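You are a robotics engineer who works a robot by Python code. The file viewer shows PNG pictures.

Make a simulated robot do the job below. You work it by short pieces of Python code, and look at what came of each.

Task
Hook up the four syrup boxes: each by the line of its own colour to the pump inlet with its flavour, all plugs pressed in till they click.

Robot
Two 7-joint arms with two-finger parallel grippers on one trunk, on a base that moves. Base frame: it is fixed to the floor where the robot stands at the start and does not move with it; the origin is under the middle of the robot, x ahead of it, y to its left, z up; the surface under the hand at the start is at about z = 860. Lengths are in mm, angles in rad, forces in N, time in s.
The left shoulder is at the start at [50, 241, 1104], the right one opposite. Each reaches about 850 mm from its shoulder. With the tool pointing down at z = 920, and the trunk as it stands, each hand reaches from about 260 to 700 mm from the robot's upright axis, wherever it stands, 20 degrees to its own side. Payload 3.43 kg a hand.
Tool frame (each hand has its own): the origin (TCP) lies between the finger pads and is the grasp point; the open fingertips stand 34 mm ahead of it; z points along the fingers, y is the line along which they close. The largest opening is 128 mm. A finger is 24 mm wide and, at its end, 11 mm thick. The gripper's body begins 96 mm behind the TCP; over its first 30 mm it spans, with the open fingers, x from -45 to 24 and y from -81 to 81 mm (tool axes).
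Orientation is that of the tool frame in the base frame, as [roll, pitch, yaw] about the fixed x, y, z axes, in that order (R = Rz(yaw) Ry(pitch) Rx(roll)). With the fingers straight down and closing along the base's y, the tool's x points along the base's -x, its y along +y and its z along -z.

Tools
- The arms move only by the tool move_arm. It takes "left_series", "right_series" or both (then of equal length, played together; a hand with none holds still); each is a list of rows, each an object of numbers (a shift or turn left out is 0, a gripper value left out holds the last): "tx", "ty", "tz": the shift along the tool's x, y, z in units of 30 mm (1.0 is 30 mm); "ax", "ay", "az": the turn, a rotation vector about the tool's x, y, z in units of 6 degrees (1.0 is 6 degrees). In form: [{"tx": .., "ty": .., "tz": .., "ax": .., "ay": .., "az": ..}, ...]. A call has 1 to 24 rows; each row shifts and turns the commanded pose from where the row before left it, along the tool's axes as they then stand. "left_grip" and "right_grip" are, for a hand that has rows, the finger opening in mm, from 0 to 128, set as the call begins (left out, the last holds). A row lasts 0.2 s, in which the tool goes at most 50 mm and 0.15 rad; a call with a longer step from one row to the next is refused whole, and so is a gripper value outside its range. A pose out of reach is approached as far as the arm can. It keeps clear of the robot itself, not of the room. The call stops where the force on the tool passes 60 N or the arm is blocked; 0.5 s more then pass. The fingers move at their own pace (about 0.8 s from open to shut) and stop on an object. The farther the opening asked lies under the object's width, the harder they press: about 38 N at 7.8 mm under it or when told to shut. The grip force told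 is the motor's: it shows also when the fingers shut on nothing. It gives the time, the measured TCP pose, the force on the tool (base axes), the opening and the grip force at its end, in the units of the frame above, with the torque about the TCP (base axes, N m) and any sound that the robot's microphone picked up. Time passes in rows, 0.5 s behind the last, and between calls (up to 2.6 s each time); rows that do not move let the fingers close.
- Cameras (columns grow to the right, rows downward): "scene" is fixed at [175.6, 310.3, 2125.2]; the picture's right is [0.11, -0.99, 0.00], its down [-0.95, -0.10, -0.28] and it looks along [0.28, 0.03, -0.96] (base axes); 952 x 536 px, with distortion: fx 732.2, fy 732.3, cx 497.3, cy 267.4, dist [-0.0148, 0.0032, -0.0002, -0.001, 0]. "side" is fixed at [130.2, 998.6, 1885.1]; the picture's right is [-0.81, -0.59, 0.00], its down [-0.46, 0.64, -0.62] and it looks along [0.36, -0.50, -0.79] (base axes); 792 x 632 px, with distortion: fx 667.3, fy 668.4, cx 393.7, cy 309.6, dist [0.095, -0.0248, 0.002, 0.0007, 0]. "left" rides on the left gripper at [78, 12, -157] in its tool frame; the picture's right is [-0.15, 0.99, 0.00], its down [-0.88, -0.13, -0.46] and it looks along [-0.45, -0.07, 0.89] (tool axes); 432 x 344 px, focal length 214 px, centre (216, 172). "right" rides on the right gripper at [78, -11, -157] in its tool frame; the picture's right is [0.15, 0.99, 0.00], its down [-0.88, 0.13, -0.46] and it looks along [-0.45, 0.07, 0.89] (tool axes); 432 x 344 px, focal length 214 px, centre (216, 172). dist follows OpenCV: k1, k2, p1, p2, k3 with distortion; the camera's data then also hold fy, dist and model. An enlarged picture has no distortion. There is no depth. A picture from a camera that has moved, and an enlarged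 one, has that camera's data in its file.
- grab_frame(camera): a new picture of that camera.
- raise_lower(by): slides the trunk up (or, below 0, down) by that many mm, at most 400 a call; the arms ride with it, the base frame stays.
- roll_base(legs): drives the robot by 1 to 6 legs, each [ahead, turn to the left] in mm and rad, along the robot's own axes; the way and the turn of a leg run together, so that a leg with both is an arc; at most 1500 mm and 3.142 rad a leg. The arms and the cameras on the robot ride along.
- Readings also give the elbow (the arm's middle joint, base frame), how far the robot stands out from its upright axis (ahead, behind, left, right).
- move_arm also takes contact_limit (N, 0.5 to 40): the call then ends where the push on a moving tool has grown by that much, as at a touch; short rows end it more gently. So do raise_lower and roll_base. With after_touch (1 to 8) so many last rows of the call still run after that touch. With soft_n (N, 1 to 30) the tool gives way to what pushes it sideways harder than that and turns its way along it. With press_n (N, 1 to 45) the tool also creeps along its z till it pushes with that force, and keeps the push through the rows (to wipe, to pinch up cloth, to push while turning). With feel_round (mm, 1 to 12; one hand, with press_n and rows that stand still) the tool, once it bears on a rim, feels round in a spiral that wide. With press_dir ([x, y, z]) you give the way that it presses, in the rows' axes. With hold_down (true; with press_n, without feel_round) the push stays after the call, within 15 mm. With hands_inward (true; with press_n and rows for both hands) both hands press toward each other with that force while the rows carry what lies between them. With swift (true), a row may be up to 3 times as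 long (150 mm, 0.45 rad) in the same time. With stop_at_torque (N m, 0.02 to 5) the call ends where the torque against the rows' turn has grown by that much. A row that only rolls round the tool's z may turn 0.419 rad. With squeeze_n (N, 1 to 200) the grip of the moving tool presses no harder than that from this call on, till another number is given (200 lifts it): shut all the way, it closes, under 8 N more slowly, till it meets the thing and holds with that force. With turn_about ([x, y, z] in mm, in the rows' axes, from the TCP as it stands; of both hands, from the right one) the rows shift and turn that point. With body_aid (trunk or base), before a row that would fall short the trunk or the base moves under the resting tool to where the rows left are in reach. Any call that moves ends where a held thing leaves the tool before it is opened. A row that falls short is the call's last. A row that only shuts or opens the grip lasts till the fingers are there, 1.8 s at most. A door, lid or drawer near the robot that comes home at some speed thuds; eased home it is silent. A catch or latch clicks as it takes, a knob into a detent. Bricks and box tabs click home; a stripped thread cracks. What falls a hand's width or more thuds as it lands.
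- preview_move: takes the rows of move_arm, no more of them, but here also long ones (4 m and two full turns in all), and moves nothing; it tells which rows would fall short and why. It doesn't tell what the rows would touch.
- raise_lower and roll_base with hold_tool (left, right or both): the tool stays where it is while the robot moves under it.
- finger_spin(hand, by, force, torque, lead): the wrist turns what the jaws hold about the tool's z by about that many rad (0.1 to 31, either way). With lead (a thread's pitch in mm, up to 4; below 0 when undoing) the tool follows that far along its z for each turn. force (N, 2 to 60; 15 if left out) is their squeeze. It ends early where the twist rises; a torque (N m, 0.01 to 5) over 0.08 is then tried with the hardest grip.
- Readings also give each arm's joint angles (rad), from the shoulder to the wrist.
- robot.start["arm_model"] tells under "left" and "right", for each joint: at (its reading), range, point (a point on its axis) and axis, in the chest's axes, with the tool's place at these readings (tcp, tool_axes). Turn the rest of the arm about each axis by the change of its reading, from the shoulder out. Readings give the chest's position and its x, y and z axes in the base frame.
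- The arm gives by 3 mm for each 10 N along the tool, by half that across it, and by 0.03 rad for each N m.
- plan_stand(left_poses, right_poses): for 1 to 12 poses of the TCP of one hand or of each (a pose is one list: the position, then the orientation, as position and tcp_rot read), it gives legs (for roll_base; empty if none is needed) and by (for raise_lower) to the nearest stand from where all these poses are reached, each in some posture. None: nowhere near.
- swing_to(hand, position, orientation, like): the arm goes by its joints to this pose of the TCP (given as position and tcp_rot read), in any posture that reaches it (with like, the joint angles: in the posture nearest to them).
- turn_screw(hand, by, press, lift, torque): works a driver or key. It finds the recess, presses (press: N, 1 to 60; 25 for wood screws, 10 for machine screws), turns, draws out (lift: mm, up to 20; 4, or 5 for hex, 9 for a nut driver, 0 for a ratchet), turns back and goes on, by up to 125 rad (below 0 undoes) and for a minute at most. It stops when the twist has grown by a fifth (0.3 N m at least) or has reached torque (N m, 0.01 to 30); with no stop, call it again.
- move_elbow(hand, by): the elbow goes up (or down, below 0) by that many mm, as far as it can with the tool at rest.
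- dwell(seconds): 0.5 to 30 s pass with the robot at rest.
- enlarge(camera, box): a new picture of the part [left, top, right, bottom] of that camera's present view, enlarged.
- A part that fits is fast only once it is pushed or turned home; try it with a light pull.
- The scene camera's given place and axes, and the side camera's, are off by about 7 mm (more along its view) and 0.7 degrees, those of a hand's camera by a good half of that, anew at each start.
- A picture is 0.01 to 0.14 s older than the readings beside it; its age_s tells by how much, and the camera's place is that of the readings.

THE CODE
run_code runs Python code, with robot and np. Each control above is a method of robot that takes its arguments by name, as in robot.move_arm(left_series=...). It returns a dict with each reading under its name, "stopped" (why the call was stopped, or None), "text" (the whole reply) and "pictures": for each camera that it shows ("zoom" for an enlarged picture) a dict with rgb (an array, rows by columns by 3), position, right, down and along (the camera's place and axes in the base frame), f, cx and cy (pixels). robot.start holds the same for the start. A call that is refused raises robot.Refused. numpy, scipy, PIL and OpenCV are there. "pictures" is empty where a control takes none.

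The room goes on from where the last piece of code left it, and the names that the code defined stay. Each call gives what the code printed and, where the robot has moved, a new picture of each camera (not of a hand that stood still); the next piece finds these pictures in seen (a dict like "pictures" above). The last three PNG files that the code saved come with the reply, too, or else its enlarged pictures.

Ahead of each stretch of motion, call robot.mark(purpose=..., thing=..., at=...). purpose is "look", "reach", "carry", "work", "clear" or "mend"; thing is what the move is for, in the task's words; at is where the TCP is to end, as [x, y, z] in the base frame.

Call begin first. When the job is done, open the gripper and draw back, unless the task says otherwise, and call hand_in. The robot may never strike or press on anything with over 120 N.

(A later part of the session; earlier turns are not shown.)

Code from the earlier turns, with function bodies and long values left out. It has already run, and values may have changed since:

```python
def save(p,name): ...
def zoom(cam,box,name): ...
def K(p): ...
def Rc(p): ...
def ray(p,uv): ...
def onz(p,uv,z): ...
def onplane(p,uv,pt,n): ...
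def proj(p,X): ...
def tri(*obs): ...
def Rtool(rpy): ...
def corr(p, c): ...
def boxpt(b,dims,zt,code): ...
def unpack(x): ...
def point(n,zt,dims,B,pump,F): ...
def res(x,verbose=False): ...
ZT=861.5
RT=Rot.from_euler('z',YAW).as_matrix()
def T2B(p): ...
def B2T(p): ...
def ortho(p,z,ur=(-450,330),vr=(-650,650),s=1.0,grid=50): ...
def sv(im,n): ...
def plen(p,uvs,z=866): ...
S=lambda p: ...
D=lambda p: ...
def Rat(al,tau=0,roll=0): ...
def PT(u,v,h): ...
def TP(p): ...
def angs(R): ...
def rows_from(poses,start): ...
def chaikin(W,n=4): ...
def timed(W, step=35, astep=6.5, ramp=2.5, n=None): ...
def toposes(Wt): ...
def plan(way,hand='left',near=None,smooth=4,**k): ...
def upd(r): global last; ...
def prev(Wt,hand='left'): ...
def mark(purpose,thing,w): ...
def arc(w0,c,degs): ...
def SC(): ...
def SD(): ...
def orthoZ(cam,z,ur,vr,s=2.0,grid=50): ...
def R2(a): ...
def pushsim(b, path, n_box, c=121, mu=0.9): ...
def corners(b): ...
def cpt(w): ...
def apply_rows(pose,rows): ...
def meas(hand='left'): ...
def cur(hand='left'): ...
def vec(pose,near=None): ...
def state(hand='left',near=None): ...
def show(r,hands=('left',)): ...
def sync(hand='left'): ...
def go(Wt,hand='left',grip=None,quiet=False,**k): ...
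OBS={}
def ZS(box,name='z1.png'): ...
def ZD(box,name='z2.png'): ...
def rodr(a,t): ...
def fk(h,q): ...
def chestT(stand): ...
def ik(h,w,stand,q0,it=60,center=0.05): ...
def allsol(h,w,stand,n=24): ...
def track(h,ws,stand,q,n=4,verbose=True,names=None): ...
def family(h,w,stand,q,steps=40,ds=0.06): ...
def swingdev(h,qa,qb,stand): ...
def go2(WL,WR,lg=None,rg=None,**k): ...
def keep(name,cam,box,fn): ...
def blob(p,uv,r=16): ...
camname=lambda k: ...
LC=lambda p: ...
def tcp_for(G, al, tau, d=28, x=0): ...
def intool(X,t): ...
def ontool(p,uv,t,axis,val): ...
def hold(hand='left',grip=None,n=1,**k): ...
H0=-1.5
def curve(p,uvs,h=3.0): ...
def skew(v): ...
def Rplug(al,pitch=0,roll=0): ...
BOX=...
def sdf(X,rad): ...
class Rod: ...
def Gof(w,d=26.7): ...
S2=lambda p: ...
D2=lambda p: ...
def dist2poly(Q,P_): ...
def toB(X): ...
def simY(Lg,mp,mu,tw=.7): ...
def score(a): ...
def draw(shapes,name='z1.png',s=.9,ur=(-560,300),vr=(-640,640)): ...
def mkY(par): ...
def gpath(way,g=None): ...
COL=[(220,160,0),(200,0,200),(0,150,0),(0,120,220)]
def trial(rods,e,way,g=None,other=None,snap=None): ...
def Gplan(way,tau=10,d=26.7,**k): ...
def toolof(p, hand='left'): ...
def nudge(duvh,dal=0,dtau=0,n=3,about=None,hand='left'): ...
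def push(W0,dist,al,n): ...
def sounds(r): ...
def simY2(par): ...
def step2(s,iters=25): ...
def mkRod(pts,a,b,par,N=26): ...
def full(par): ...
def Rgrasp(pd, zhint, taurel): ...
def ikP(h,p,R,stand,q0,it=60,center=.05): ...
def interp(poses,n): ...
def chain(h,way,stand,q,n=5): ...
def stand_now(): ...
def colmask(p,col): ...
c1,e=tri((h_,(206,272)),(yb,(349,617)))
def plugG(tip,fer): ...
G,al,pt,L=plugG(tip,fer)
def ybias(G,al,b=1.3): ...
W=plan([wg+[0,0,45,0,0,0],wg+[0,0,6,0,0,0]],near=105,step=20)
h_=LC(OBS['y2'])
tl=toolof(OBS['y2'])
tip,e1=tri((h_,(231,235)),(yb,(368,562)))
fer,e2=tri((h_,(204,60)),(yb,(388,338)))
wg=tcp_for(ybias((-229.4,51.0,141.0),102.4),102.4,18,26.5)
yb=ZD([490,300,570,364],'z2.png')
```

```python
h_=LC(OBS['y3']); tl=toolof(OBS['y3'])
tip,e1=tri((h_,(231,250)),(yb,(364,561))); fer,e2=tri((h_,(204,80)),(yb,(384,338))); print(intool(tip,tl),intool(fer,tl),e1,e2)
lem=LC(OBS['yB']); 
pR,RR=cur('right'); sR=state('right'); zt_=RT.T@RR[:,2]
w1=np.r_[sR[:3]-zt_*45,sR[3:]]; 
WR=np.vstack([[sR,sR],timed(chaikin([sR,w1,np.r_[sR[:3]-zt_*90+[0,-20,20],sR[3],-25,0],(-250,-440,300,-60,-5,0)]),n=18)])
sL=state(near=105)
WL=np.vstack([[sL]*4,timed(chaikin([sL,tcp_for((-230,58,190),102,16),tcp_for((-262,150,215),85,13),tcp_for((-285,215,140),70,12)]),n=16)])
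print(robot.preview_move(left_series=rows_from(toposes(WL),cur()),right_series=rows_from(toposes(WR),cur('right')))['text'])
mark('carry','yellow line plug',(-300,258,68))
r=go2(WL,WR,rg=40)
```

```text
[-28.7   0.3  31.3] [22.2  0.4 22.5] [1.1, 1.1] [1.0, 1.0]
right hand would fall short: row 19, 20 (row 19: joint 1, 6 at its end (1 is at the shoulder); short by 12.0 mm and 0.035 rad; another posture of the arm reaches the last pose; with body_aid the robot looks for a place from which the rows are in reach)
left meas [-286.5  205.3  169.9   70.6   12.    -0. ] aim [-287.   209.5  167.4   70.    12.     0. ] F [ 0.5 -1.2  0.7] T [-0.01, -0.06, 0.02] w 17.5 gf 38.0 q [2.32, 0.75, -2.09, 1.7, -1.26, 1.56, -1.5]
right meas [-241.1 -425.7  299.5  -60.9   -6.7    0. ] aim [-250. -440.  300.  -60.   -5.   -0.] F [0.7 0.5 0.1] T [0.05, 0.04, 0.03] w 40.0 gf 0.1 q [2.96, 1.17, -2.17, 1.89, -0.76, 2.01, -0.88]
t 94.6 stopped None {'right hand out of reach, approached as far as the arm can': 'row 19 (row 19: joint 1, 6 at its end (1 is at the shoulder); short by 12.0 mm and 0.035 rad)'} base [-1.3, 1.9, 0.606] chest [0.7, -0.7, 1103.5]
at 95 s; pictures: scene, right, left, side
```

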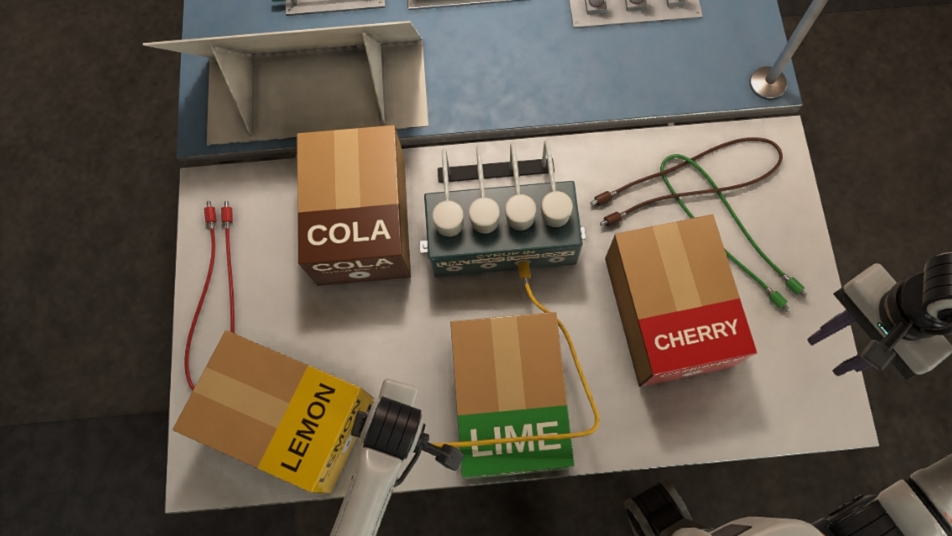

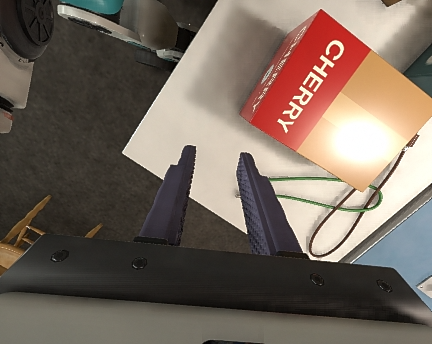

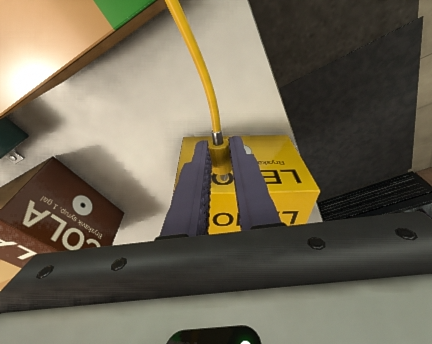

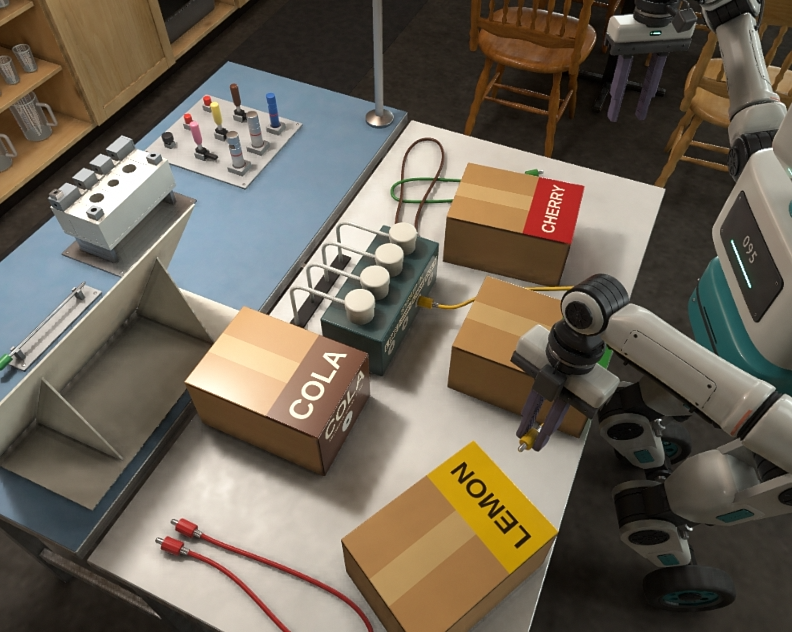

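```python
sync('right')
PIN=np.array([-28.3,0.0,30.3])
def tcp_tip(tipuvh,al,tau): R=Rat(al,tau); return np.r_[TP(PT(*tipuvh)-R@PIN),al,tau,0]
def dirv(al): return np.array([np.cos(np.radians(al)),np.sin(np.radians(al)),0])
sock=np.array([-283.5,282.5,43.5])
W=plan([tcp_tip(sock-dirv(62)*25+[0,0,25],63,10),tcp_tip(sock-dirv(62)*9,62.2,10)],step=15)
print(prev(W)); r=go(W)
keep('ins','left',[180,130,270,202],'z1.png'); q2=ZD([480,420,580,500],'z2.png'); q3=ZS([320,400,410,470],'z3.png')
```

```text
every row is in reach
left meas [-301.8  241.1   71.4   63.    10.    -0.2] aim [-303.2  245.2   68.4   62.2   10.     0. ] F [ 0.4 -1.   1.1] T [-0.12, 0.03, 0.08] w 17.5 gf 37.7 q [2.18, 0.9, -2.17, 1.81, -1.41, 1.38, -1.65]
t 97.3 stopped None {} base [-1.3, 1.9, 0.606] chest [0.6, -0.3, 1102.3]
at 97 s; pictures: scene, left, side, z1.png, z2.png, z3.png
```

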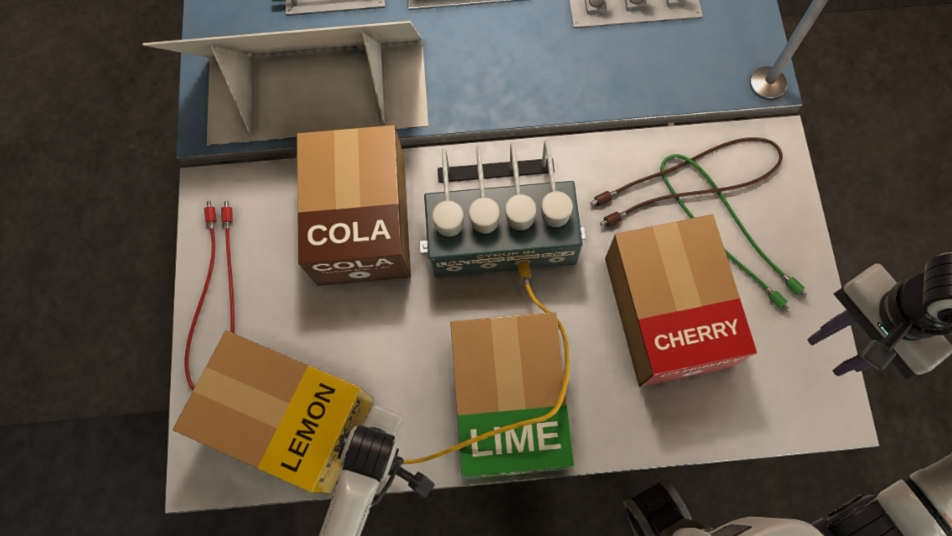

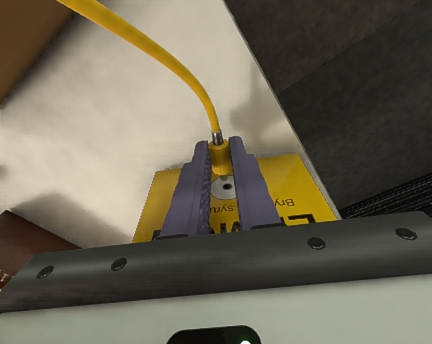

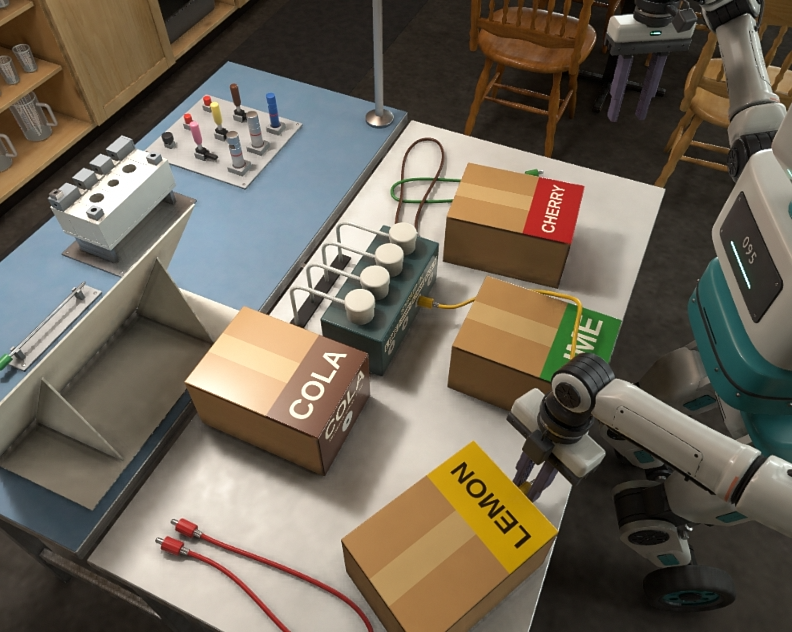

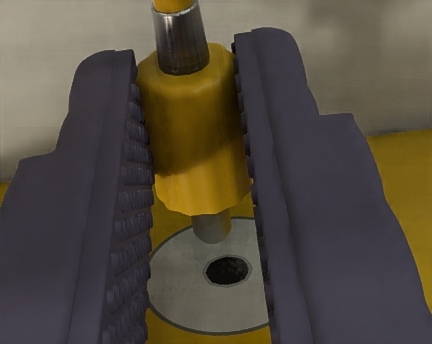

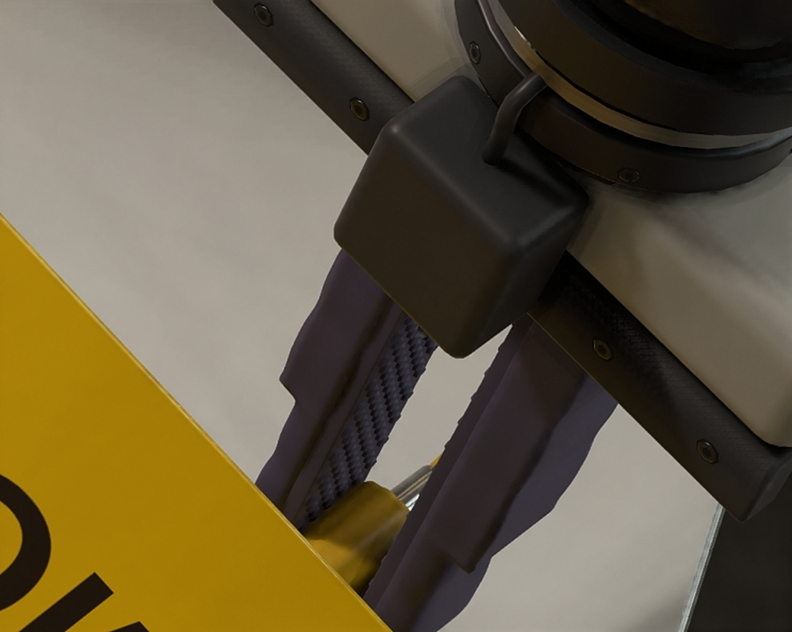

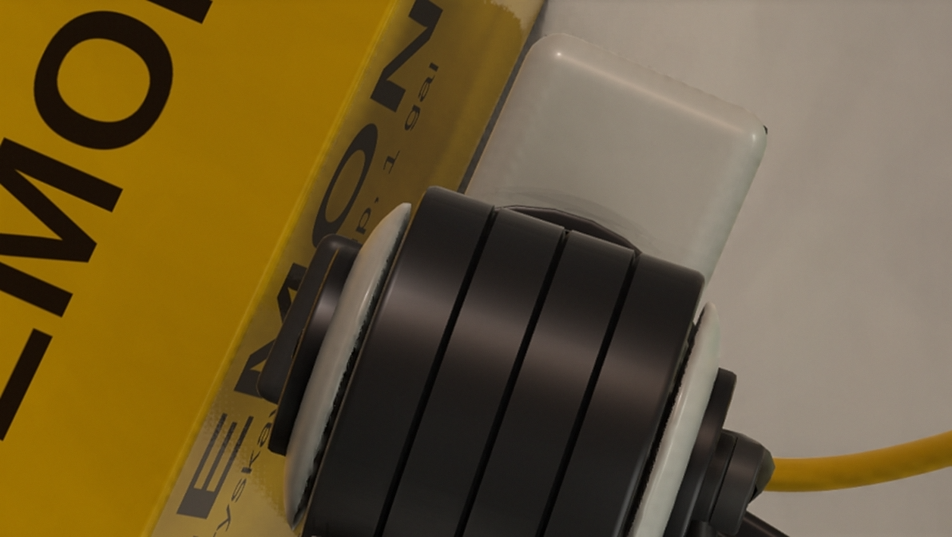

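```python
keep('e1','left',[140,140,200,188],'z1.png'); keep('e2','left',[260,125,320,173],'z2.png')
sv(np.hstack([np.asarray(OBS[k]['rgb']).astype('uint8') for k in('lem1','lem0')]),'z3.png')
print(blob(OBS['ins'],(226,270),30))
```

```text
((np.float64(226.54889589905363), np.float64(270.4248159831756)), np.int64(951))
at 97 s; pictures: z1.png, z2.png, z3.png
```

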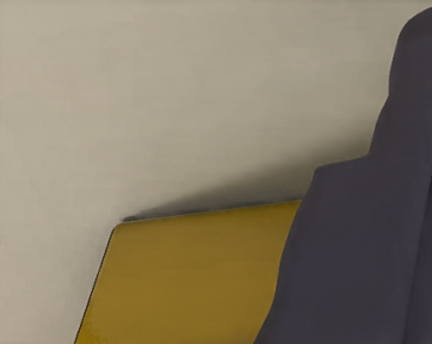

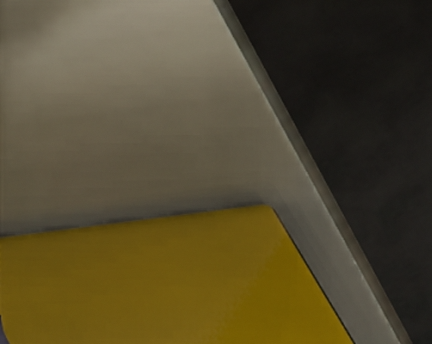

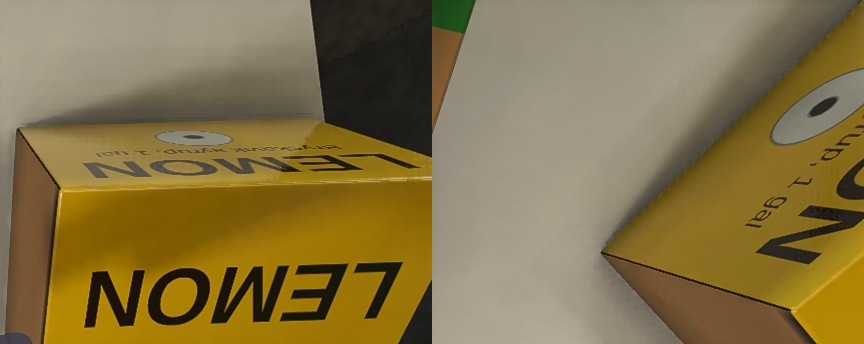

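```python
h_=LC(OBS['ins']); tl=toolof(OBS['ins']); print(vec(tl))
c1=onz(LC(OBS['e1']),(115,225),ZT+H0+.5); c2=onz(LC(OBS['e2']),(273,205),ZT+H0+.5); e=c2-c1; print(TP(c1),TP(c2),np.linalg.norm(e))
n=np.cross(e,[0,0,1.]); n/=np.linalg.norm(n); nt=n@RT; print('face yaw',np.degrees(np.arctan2(nt[1],nt[0])))
hole=onplane(h_,(226.5,270.4),c1,n); print('hole',TP(hole),'mid',TP((c1+c2)/2),'in tool',intool(hole,tl))
print('ring',[np.round(TP(onplane(h_,uv,c1,n))-TP(hole),1).tolist() for uv in[(238,335),(232,216),(148,283)]])
X,e_=tri((h_,(226.5,270.4)),(LC(OBS['lem1']),(196,138)),(LC(OBS['lem0']),(391,106))); print('tri',TP(X),e_)
X,e_=tri((LC(OBS['lem1']),(196,138)),(LC(OBS['lem0']),(391,106))); print('tri2',TP(X),e_)
pin=tl[0]+tl[1]@PIN; print('pin',TP(pin),'proj',proj(h_,pin))
dd=TP(hole)-TP(pin); print('along',dd@dirv(62.2),'left',dd@dirv(152.2),'up',dd[2])
```

```text
[-301.9  241.2   70.4   63.1   10.    -0. ]
[-207.   243.6   -1. ] [-357.5  322.2   -1. ] 169.79211313312976
face yaw 62.4267882422397
hole [-281.8  282.7   41.9] mid [-282.2  282.9   -1. ] in tool [-40.4   0.9  36. ]
ring [[-1.0, 0.5, 19.7], [-2.1, 1.1, -18.5], [15.2, -7.9, 1.1]]
tri [-284.1  280.8   45.1] [1.0, 1.4, 1.9]
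tri2 [-286.   284.6   38.9] [1.0, 1.0]
pin [-286.9  270.8   45.4] proj [[215.8 235.4]]
along 12.937307931384348 left 1.1027230561072352 up -3.551503113989156
at 97 s; pictures: none, as the robot has not moved
```

```python
PIN=np.array([-28.3,-0.8,30.3]); AL=62.4
def rel(al,along,left,up): return dirv(al)*along+dirv(al+90)*left+np.array([0,0,up])
mark('work','yellow line plug into LEMON box',(-292,264,68))
r=go(nudge(rel(AL,10.5,1.9,-3.5),-0.6,0,n=4))
def look_ins(fn='z1.png'):
    p=keep('ins','left',[195,150,255,198],fn); return LC(p),toolof(p)
h_,tl=look_ins()
```

```text
left meas [-299.   251.8   69.3   62.2    9.9   -0.1] aim [-300.3  255.6   64.9   61.6   10.     0. ] F [-0.1 -2.8  1.4] T [-0.15, 0.03, 0.08] w 17.5 gf 38.0 q [2.17, 0.91, -2.17, 1.78, -1.42, 1.38, -1.7]
t 98.4 stopped None {} base [-1.3, 1.9, 0.606] chest [0.6, -0.3, 1102.3]
at 98 s; pictures: scene, left, side, z1.png
```

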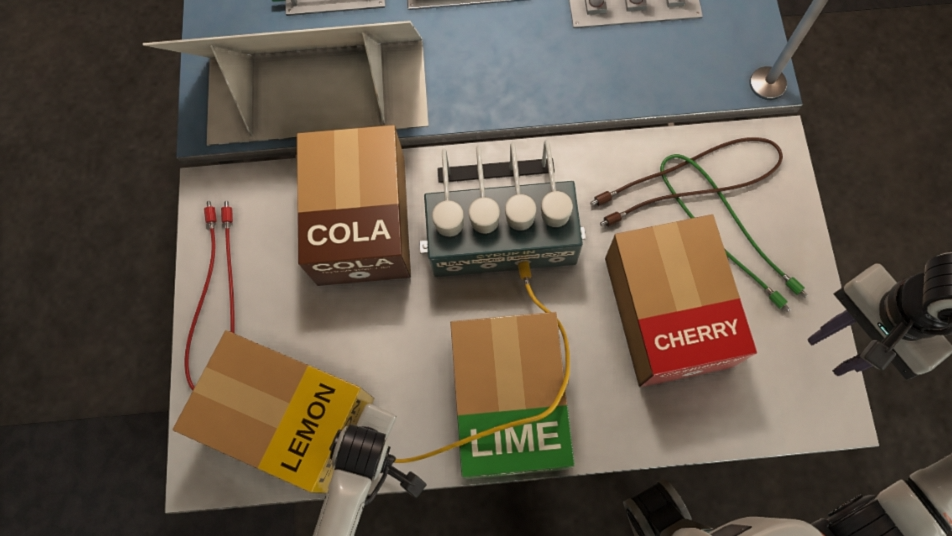

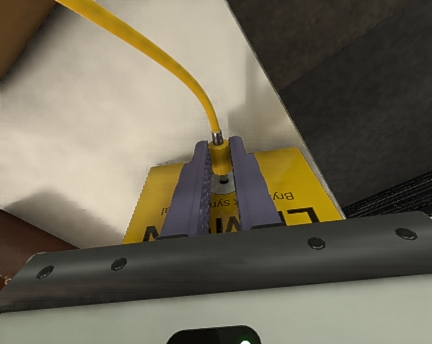

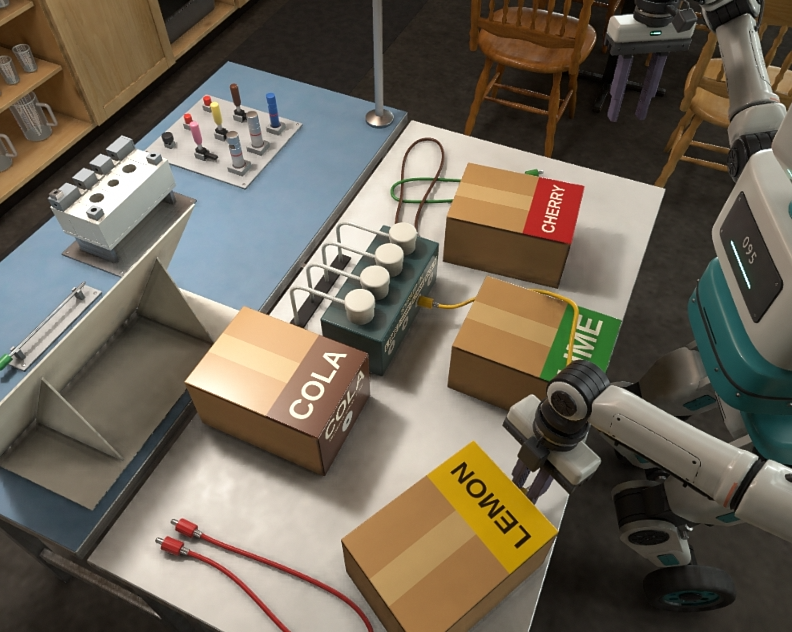

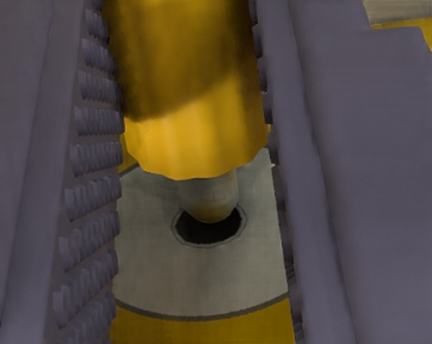

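```python
W=push(nudge(rel(AL,2,-0.5,-0.3),n=1),11,AL,5)
r=go(W,contact_limit=9); print(sounds(r))
h_,tl=look_ins()
```

```text
left meas [-299.8  252.8   67.4   62.2    9.3    0.3] aim [-293.8  266.9   64.6   61.6   10.     0. ] F [-1.1 -2.7  3.2] T [-0.18, 0.07, 0.11] w 17.5 gf 37.8 q [2.16, 0.91, -2.17, 1.76, -1.41, 1.38, -1.71]
t 99.8 stopped stopped in row 4 (left hand): the force on the tool changed by as much as was asked; the commanded pose now lies on the row's line, as far along as the tool got {'stopped in row 4 (left hand)': "the force on the tool changed by as much as was asked; the commanded pose now lies on the row's line, as far along as the tool got"} base [-1.3, 2.0, 0.606] chest [0.6, -0.5, 1102.2]
[]
at 100 s; pictures: scene, side, z1.png
```

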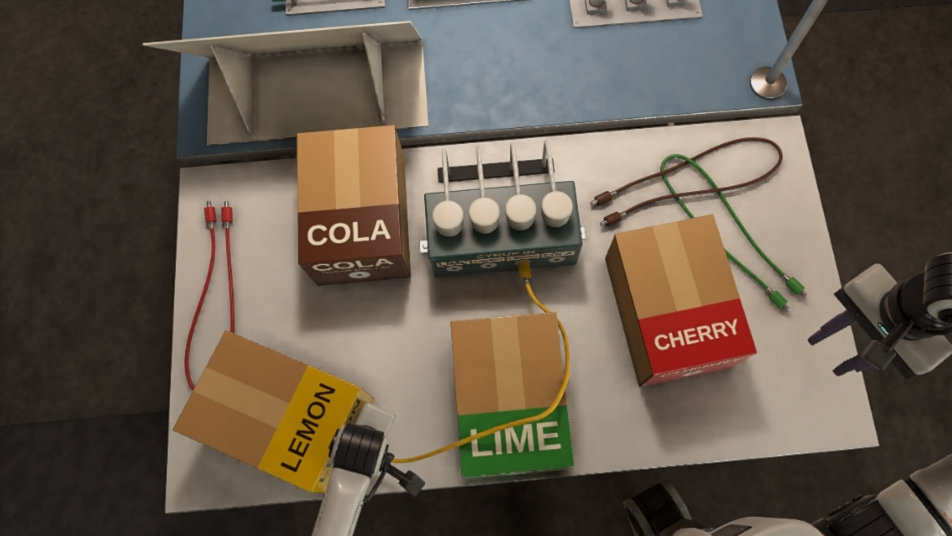

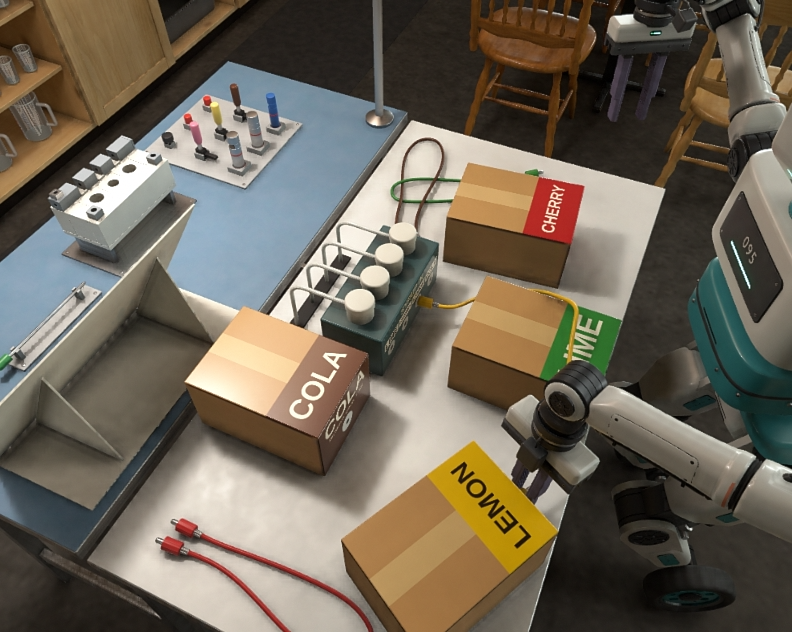

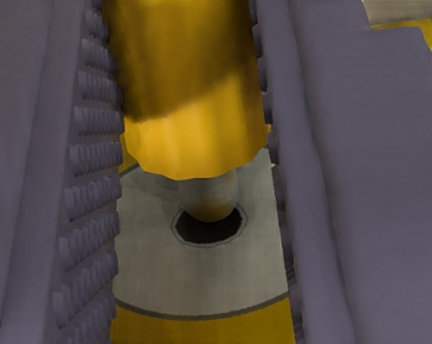

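```python
sync(); PIN=np.array([-29.8,-0.9,32.8])
W=push(nudge(rel(AL,-0.5,-0.3,2.6),0,0.4,n=2),12,AL,6)
r=go(W,contact_limit=9); print(sounds(r))
h_,tl=look_ins()
```

```text
left meas [-294.6  260.2   70.8   62.2    9.9   -0.1] aim [-294.3  262.7   69.8   62.2    9.7    0.3] F [ 0.4 -4.1  2.8] T [-0.12, 0.01, 0.05] w 17.5 gf 37.9 q [2.15, 0.91, -2.16, 1.74, -1.42, 1.38, -1.72]
t 102.3 stopped stopped in row 8 (left hand): the force on the tool changed by as much as was asked; the commanded pose now lies on the row's line, as far along as the tool got {'stopped in row 8 (left hand)': "the force on the tool changed by as much as was asked; the commanded pose now lies on the row's line, as far along as the tool got"} base [-1.3, 2.0, 0.606] chest [0.6, -0.4, 1102.3]
[]
at 102 s; pictures: scene, left, side, z1.png
```

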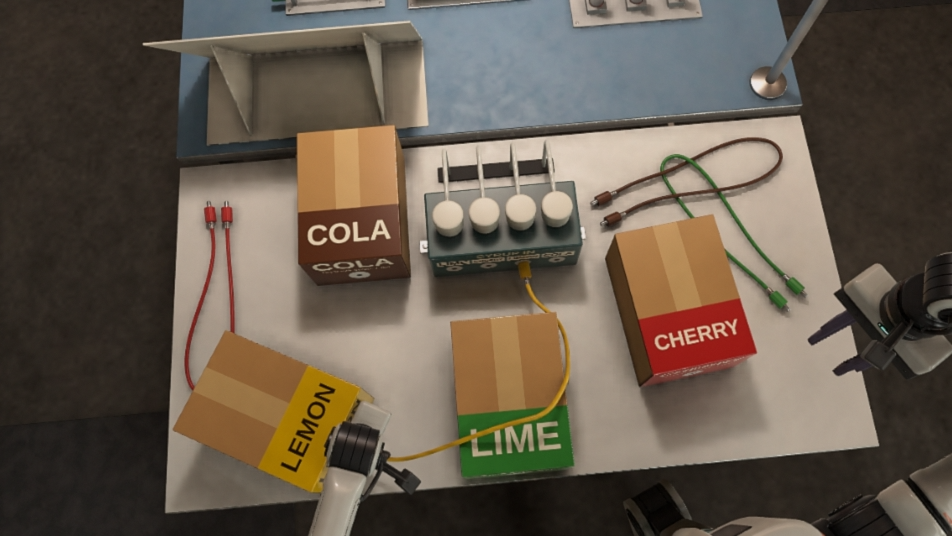

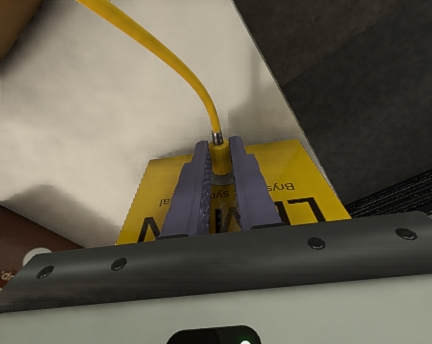

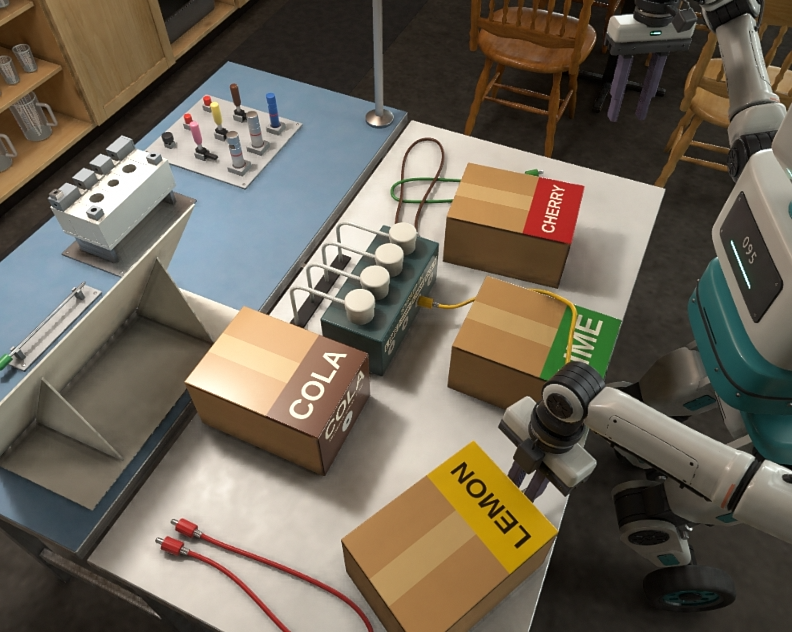

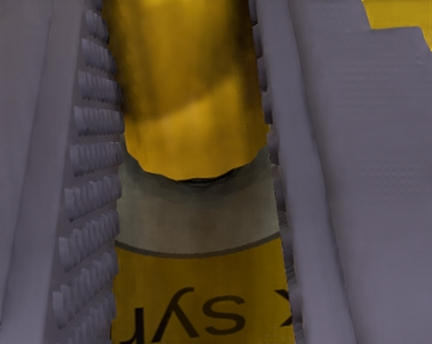

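```python
sync()
W=push([state()],15,AL,1)[1:]
r=go(W); print(sounds(r))
h_,tl=look_ins()
```

```text
left meas [-292.8  263.9   72.2   61.9    9.1    0.3] aim [-287.7  273.5   70.8   62.2    9.9   -0.1] F [ -9.9 -17.8   5.1] T [-0.45, 0.21, 0.17] w 17.5 gf 38.0 q [2.14, 0.9, -2.15, 1.69, -1.4, 1.39, -1.76]
t 102.9 stopped None {'heard': 'snap'} base [-1.4, 1.6, 0.606] chest [-1.2, -2.7, 1103.1]
['heard: snap']
at 103 s; pictures: scene, left, side, z1.png
```

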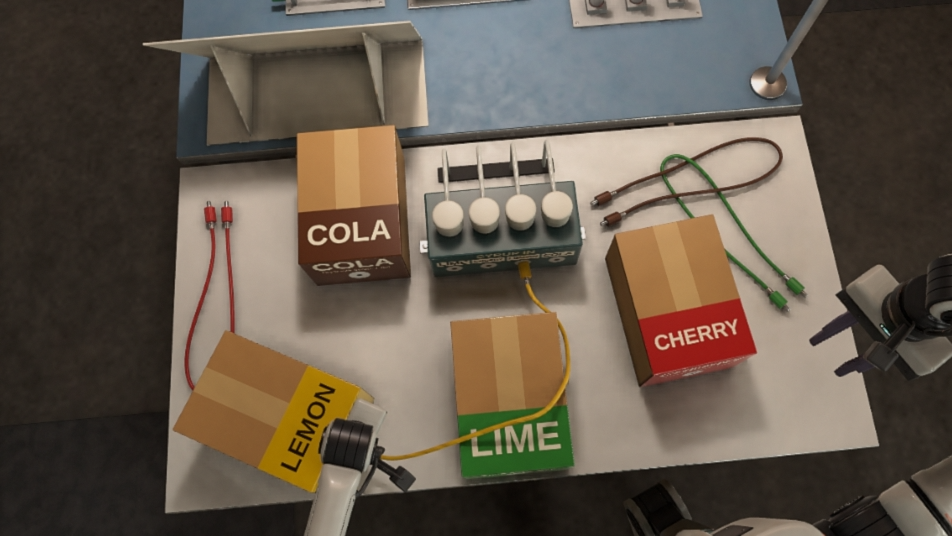

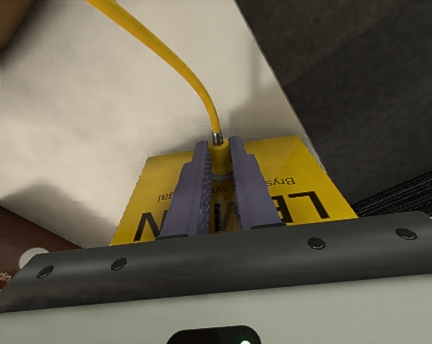

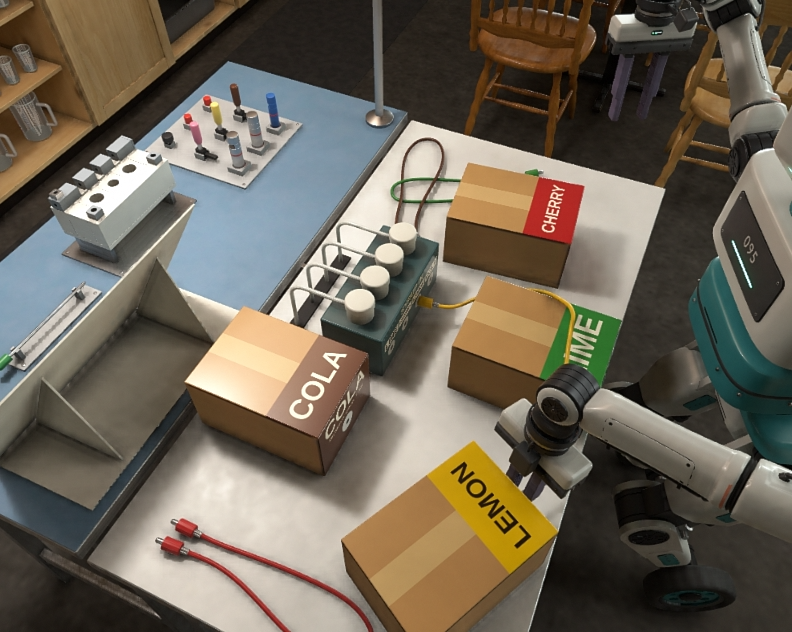

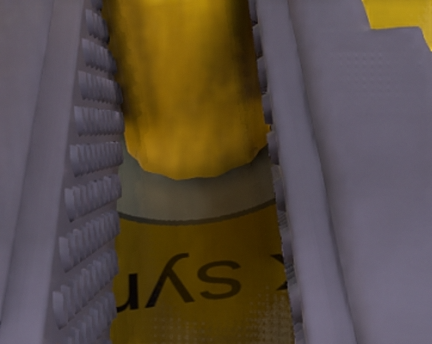

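```python
W=push([state()],-16,AL,3)[1:]; W=np.vstack([W,W[-1:]])
r=go(W); print(sounds(r), np.array(r['left_ft_force'])@RT@dirv(AL))
h_,tl=look_ins()
```

```text
left meas [-293.7  261.4   70.8   62.3   11.2   -0. ] aim [-295.1  259.3   70.8   62.2    9.9   -0.1] F [5.6 6.4 1.4] T [0.13, -0.04, 0.12] w 17.5 gf 38.4 q [2.15, 0.91, -2.16, 1.75, -1.44, 1.38, -1.71]
t 103.9 stopped None {} base [-1.2, 2.2, 0.606] chest [0.2, 0.2, 1102.7]
[] 8.267923728290198
at 104 s; pictures: scene, right, side, z1.png
```

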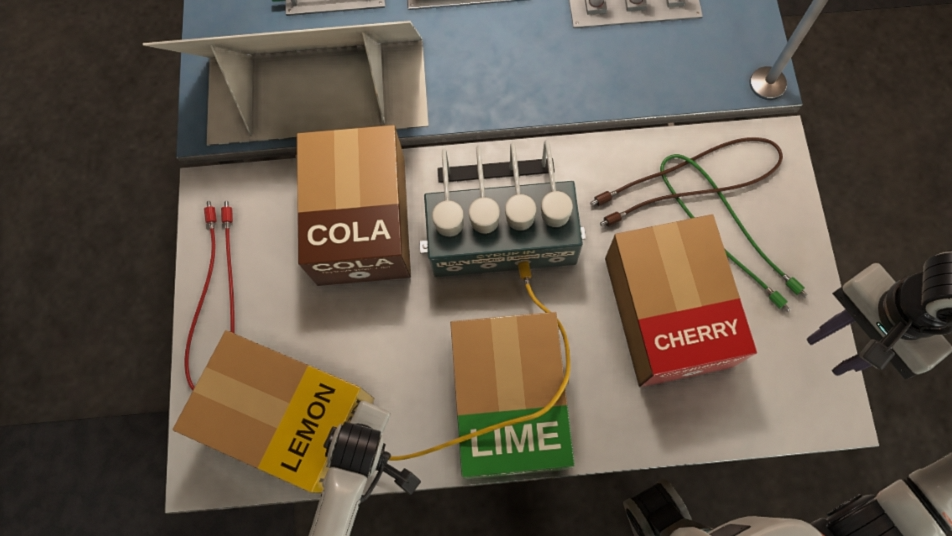

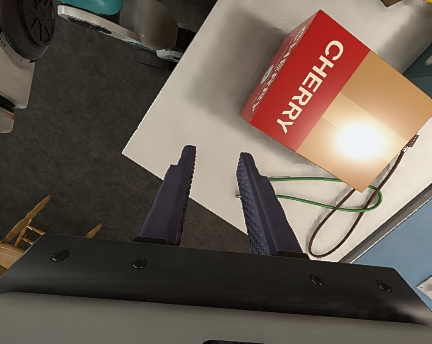

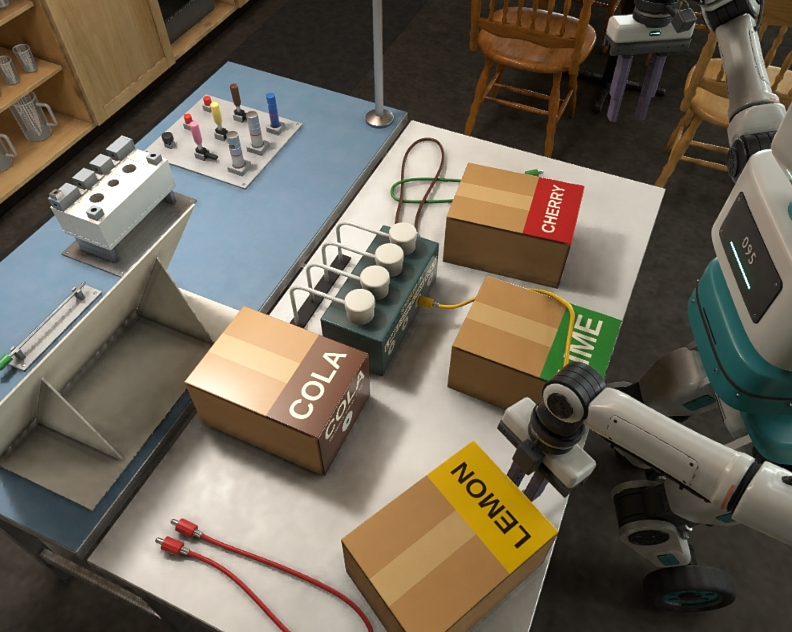

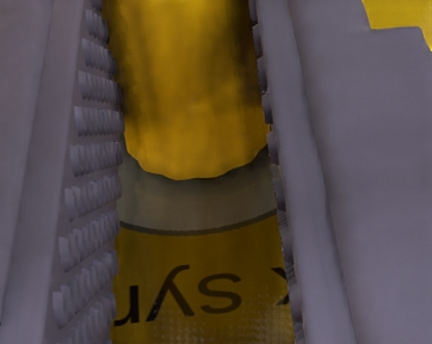

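```python
sv(orthoZ('scene',ZT+4,(-260,220),(330,620),2.0,20),'z1.png')
sv(orthoZ('side',ZT+4,(-260,220),(330,620),2.0,20),'z2.png')
sv(orthoZ('side',ZT+8.5,(110,200),(470,570),7.0,10),'z3.png')
```

```text
at 104 s; pictures: z1.png, z2.png, z3.png
```

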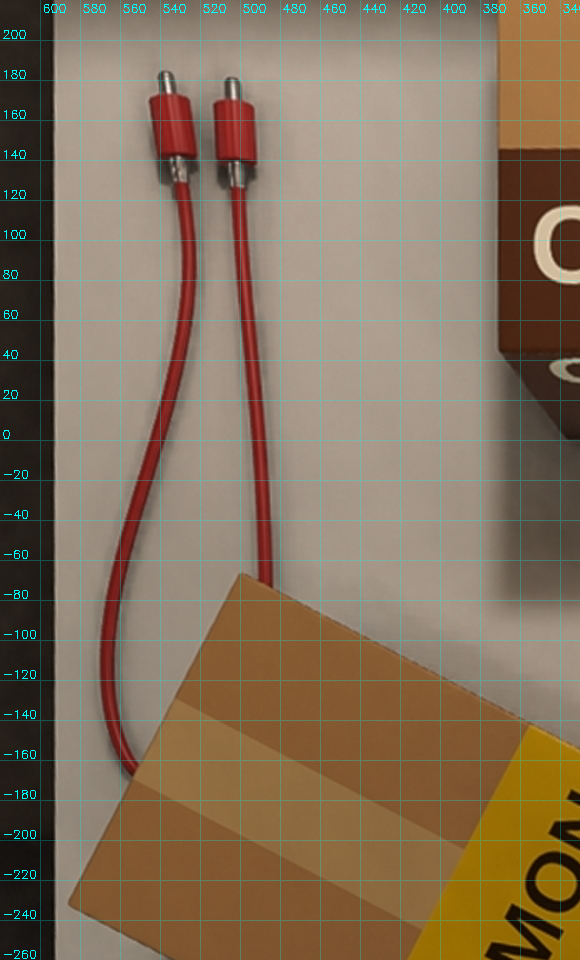

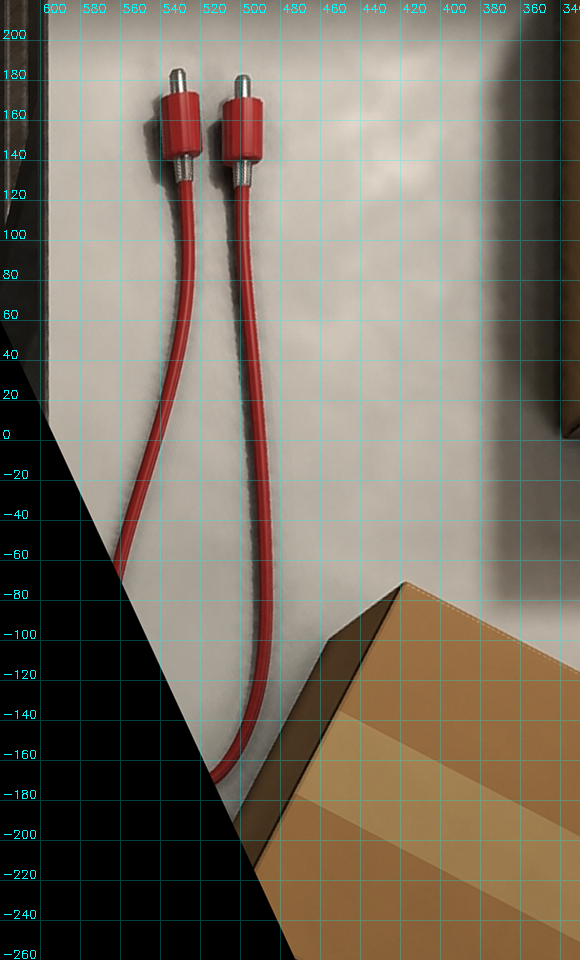

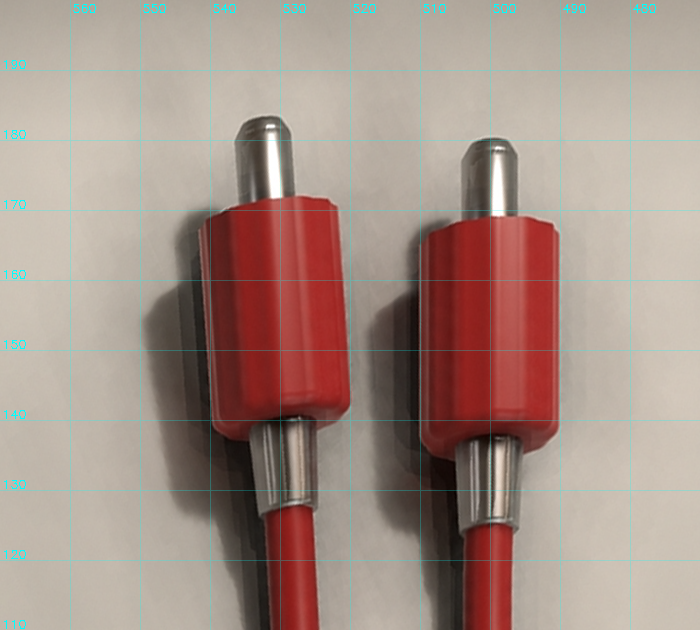

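```python
red0=np.array([(126,500,2),(80,498,2),(20,493,2),(-40,488,2),(-100,488,2),(-140,494,2),(-165,508,2),(-175,530,2),(-166,554,2),(-140,564,2),(-100,566,2),(-50,557,2),(0,542,2),(50,529,2),(90,526,2),(128,529,2)],float)
BOX['lemon']=(-226.5,389.5,62.3,120,85,H0,128)
VAR=[dict(Lg=220,mp=300,mu=.5,tw=.5),dict(Lg=220,mp=400,mu=.35,tw=.6,ky=.008),dict(Lg=220,mp=400,mu=.7,tw=.6,creep=.01)]
RR_=[mkRod(red0,0,4,p,N=26) for p in VAR]
for r_ in RR_: r_.grab('A')
gR=RR_[0].plug('A')[:4]; print(gR,RR_[0].l*26)
res_={}
for nm,way in {'low':[(150,495,60,0),(60,430,70,-20),(-40,370,70,-60),(-70,200,60,-60),(-55,60,44,-30),(-34,28,44,0)],
               'over':[(150,495,100,0),(120,400,200,-20),(20,200,220,-40),(-55,60,120,-20),(-34,28,44,0)],
               'high':[(150,495,150,0),(60,450,380,-10),(-60,250,400,-40),(-55,60,200,-30),(-34,28,44,0)]}.items():
    print(nm); res_[nm]=trial(RR_,'A',way,g=gR)
for i,nm in enumerate(res_): draw([(r_.geo()[0],c) for r_,c in zip(res_[nm],COL)],'z%d.png'%(i+1),s=1.1,ur=(-420,280),vr=(-100,680))
```

```text
[150.2 500.    8.4  -0. ] 645.6764373675754
low
     [188. 363.   9.  14.   3.] minu 86 minh 8 maxh hose 44
     [177. 366.   8.  16.   3.] minu 90 minh 8 maxh hose 44
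     [174. 398.   8.  30.   3.] minu 94 minh 8 maxh hose 44
over
     [178. 365.   8.  15.   0.] minu 144 minh 8 maxh hose 44
     [173. 367.   8.  16.   2.] minu 144 minh 8 maxh hose 44
     [155. 426.   9.  40.   4.] minu 144 minh 8 maxh hose 44
high
     [-66. 610.  35.  85. -32.] minu -65 minh 8 maxh hose 145
     [  7. 364.  12.  45. -20.] minu 1 minh 8 maxh hose 210
     [ 39. 583.   9.  72.   5.] minu 31 minh 8 maxh hose 44
at 104 s; pictures: z1.png, z2.png, z3.png
```

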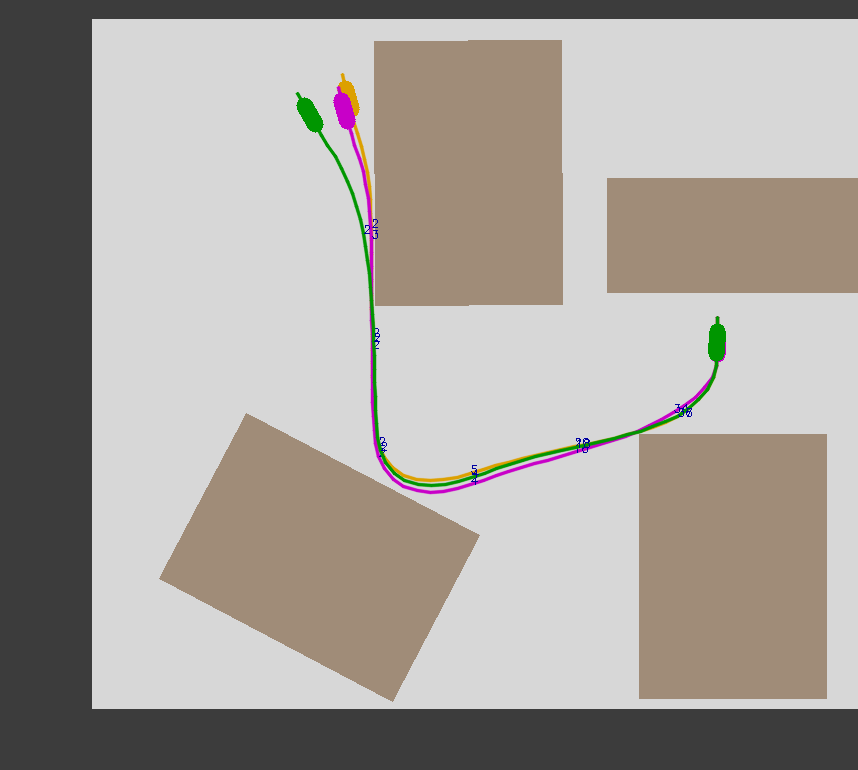

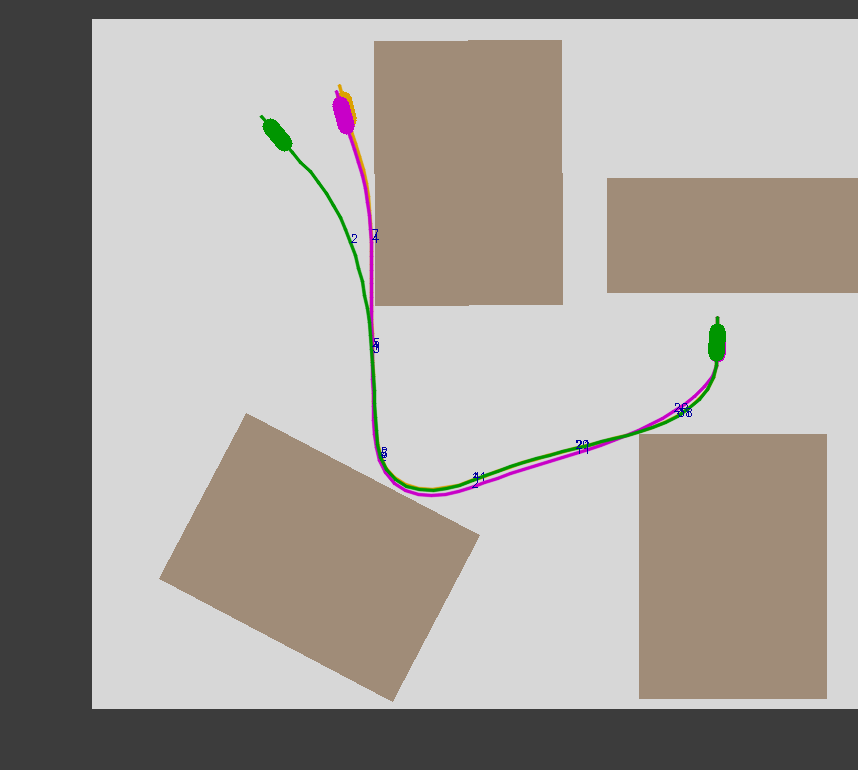

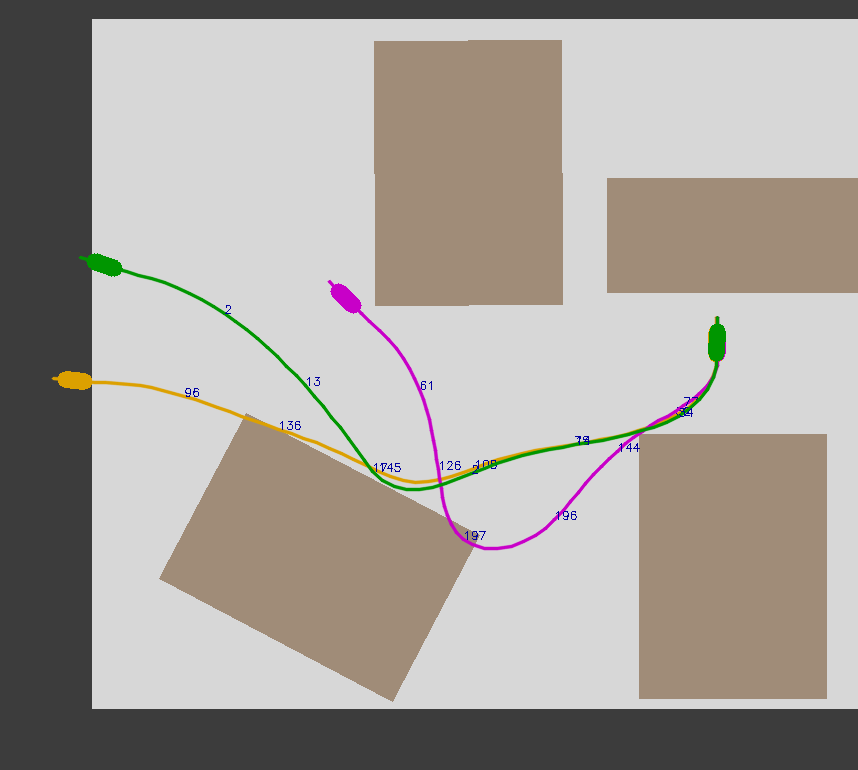

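```python
res_={}
for nm,way in {'cherry_over':[(150,495,60,0),(60,430,70,-20),(-40,330,120,-60),(-120,100,200,-70),(-220,-150,190,-70),(-300,-270,100,-40),(-256,-298,42,6.6)],
               'cherry_lane':[(150,495,60,0),(60,430,70,-20),(-50,350,70,-70),(-70,100,110,-90),(-70,-100,140,-90),(-200,-170,100,-90),(-310,-260,60,-50),(-256,-298,42,6.6)],
               'inlet_long':[(150,495,60,0),(60,430,70,-20),(-50,350,70,-70),(-70,100,110,-90),(-70,-170,140,-90),(-70,-170,140,-90),(-60,0,90,-40),(-34,28,44,0)]}.items():
    print(nm); res_[nm]=trial(RR_,'A',way,g=gR)
for i,nm in enumerate(res_): draw([(r_.geo()[0],c) for r_,c in zip(res_[nm],COL)],'z%d.png'%(i+1),s=.9,ur=(-460,280),vr=(-400,640))
```

```text
cherry_over
     [-204.  239.   11.   37.  -14.] minu -210 minh 8 maxh hose 140
     [-170.  266.    9.   43.   -6.] minu -176 minh 8 maxh hose 57
     [-148.  259.   12.   41.  -21.] minu -154 minh 8 maxh hose 148
cherry_lane
     [-96. 208.   9.  80.  -5.] minu -131 minh 8 maxh hose 47
     [-59. 274.   8.  66.  -1.] minu -62 minh 8 maxh hose 42
     [-55. 251.   8.  60.  -1.] minu -62 minh 8 maxh hose 42
inlet_long
     [ 99. 414.  11.  45. -15.] minu 25 minh 8 maxh hose 92
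     [124. 482.   8.  45.   0.] minu 56 minh 8 maxh hose 45
     [ 65. 474.  10.  65.  -8.] minu 48 minh 8 maxh hose 91
at 104 s; pictures: z1.png, z2.png, z3.png
```

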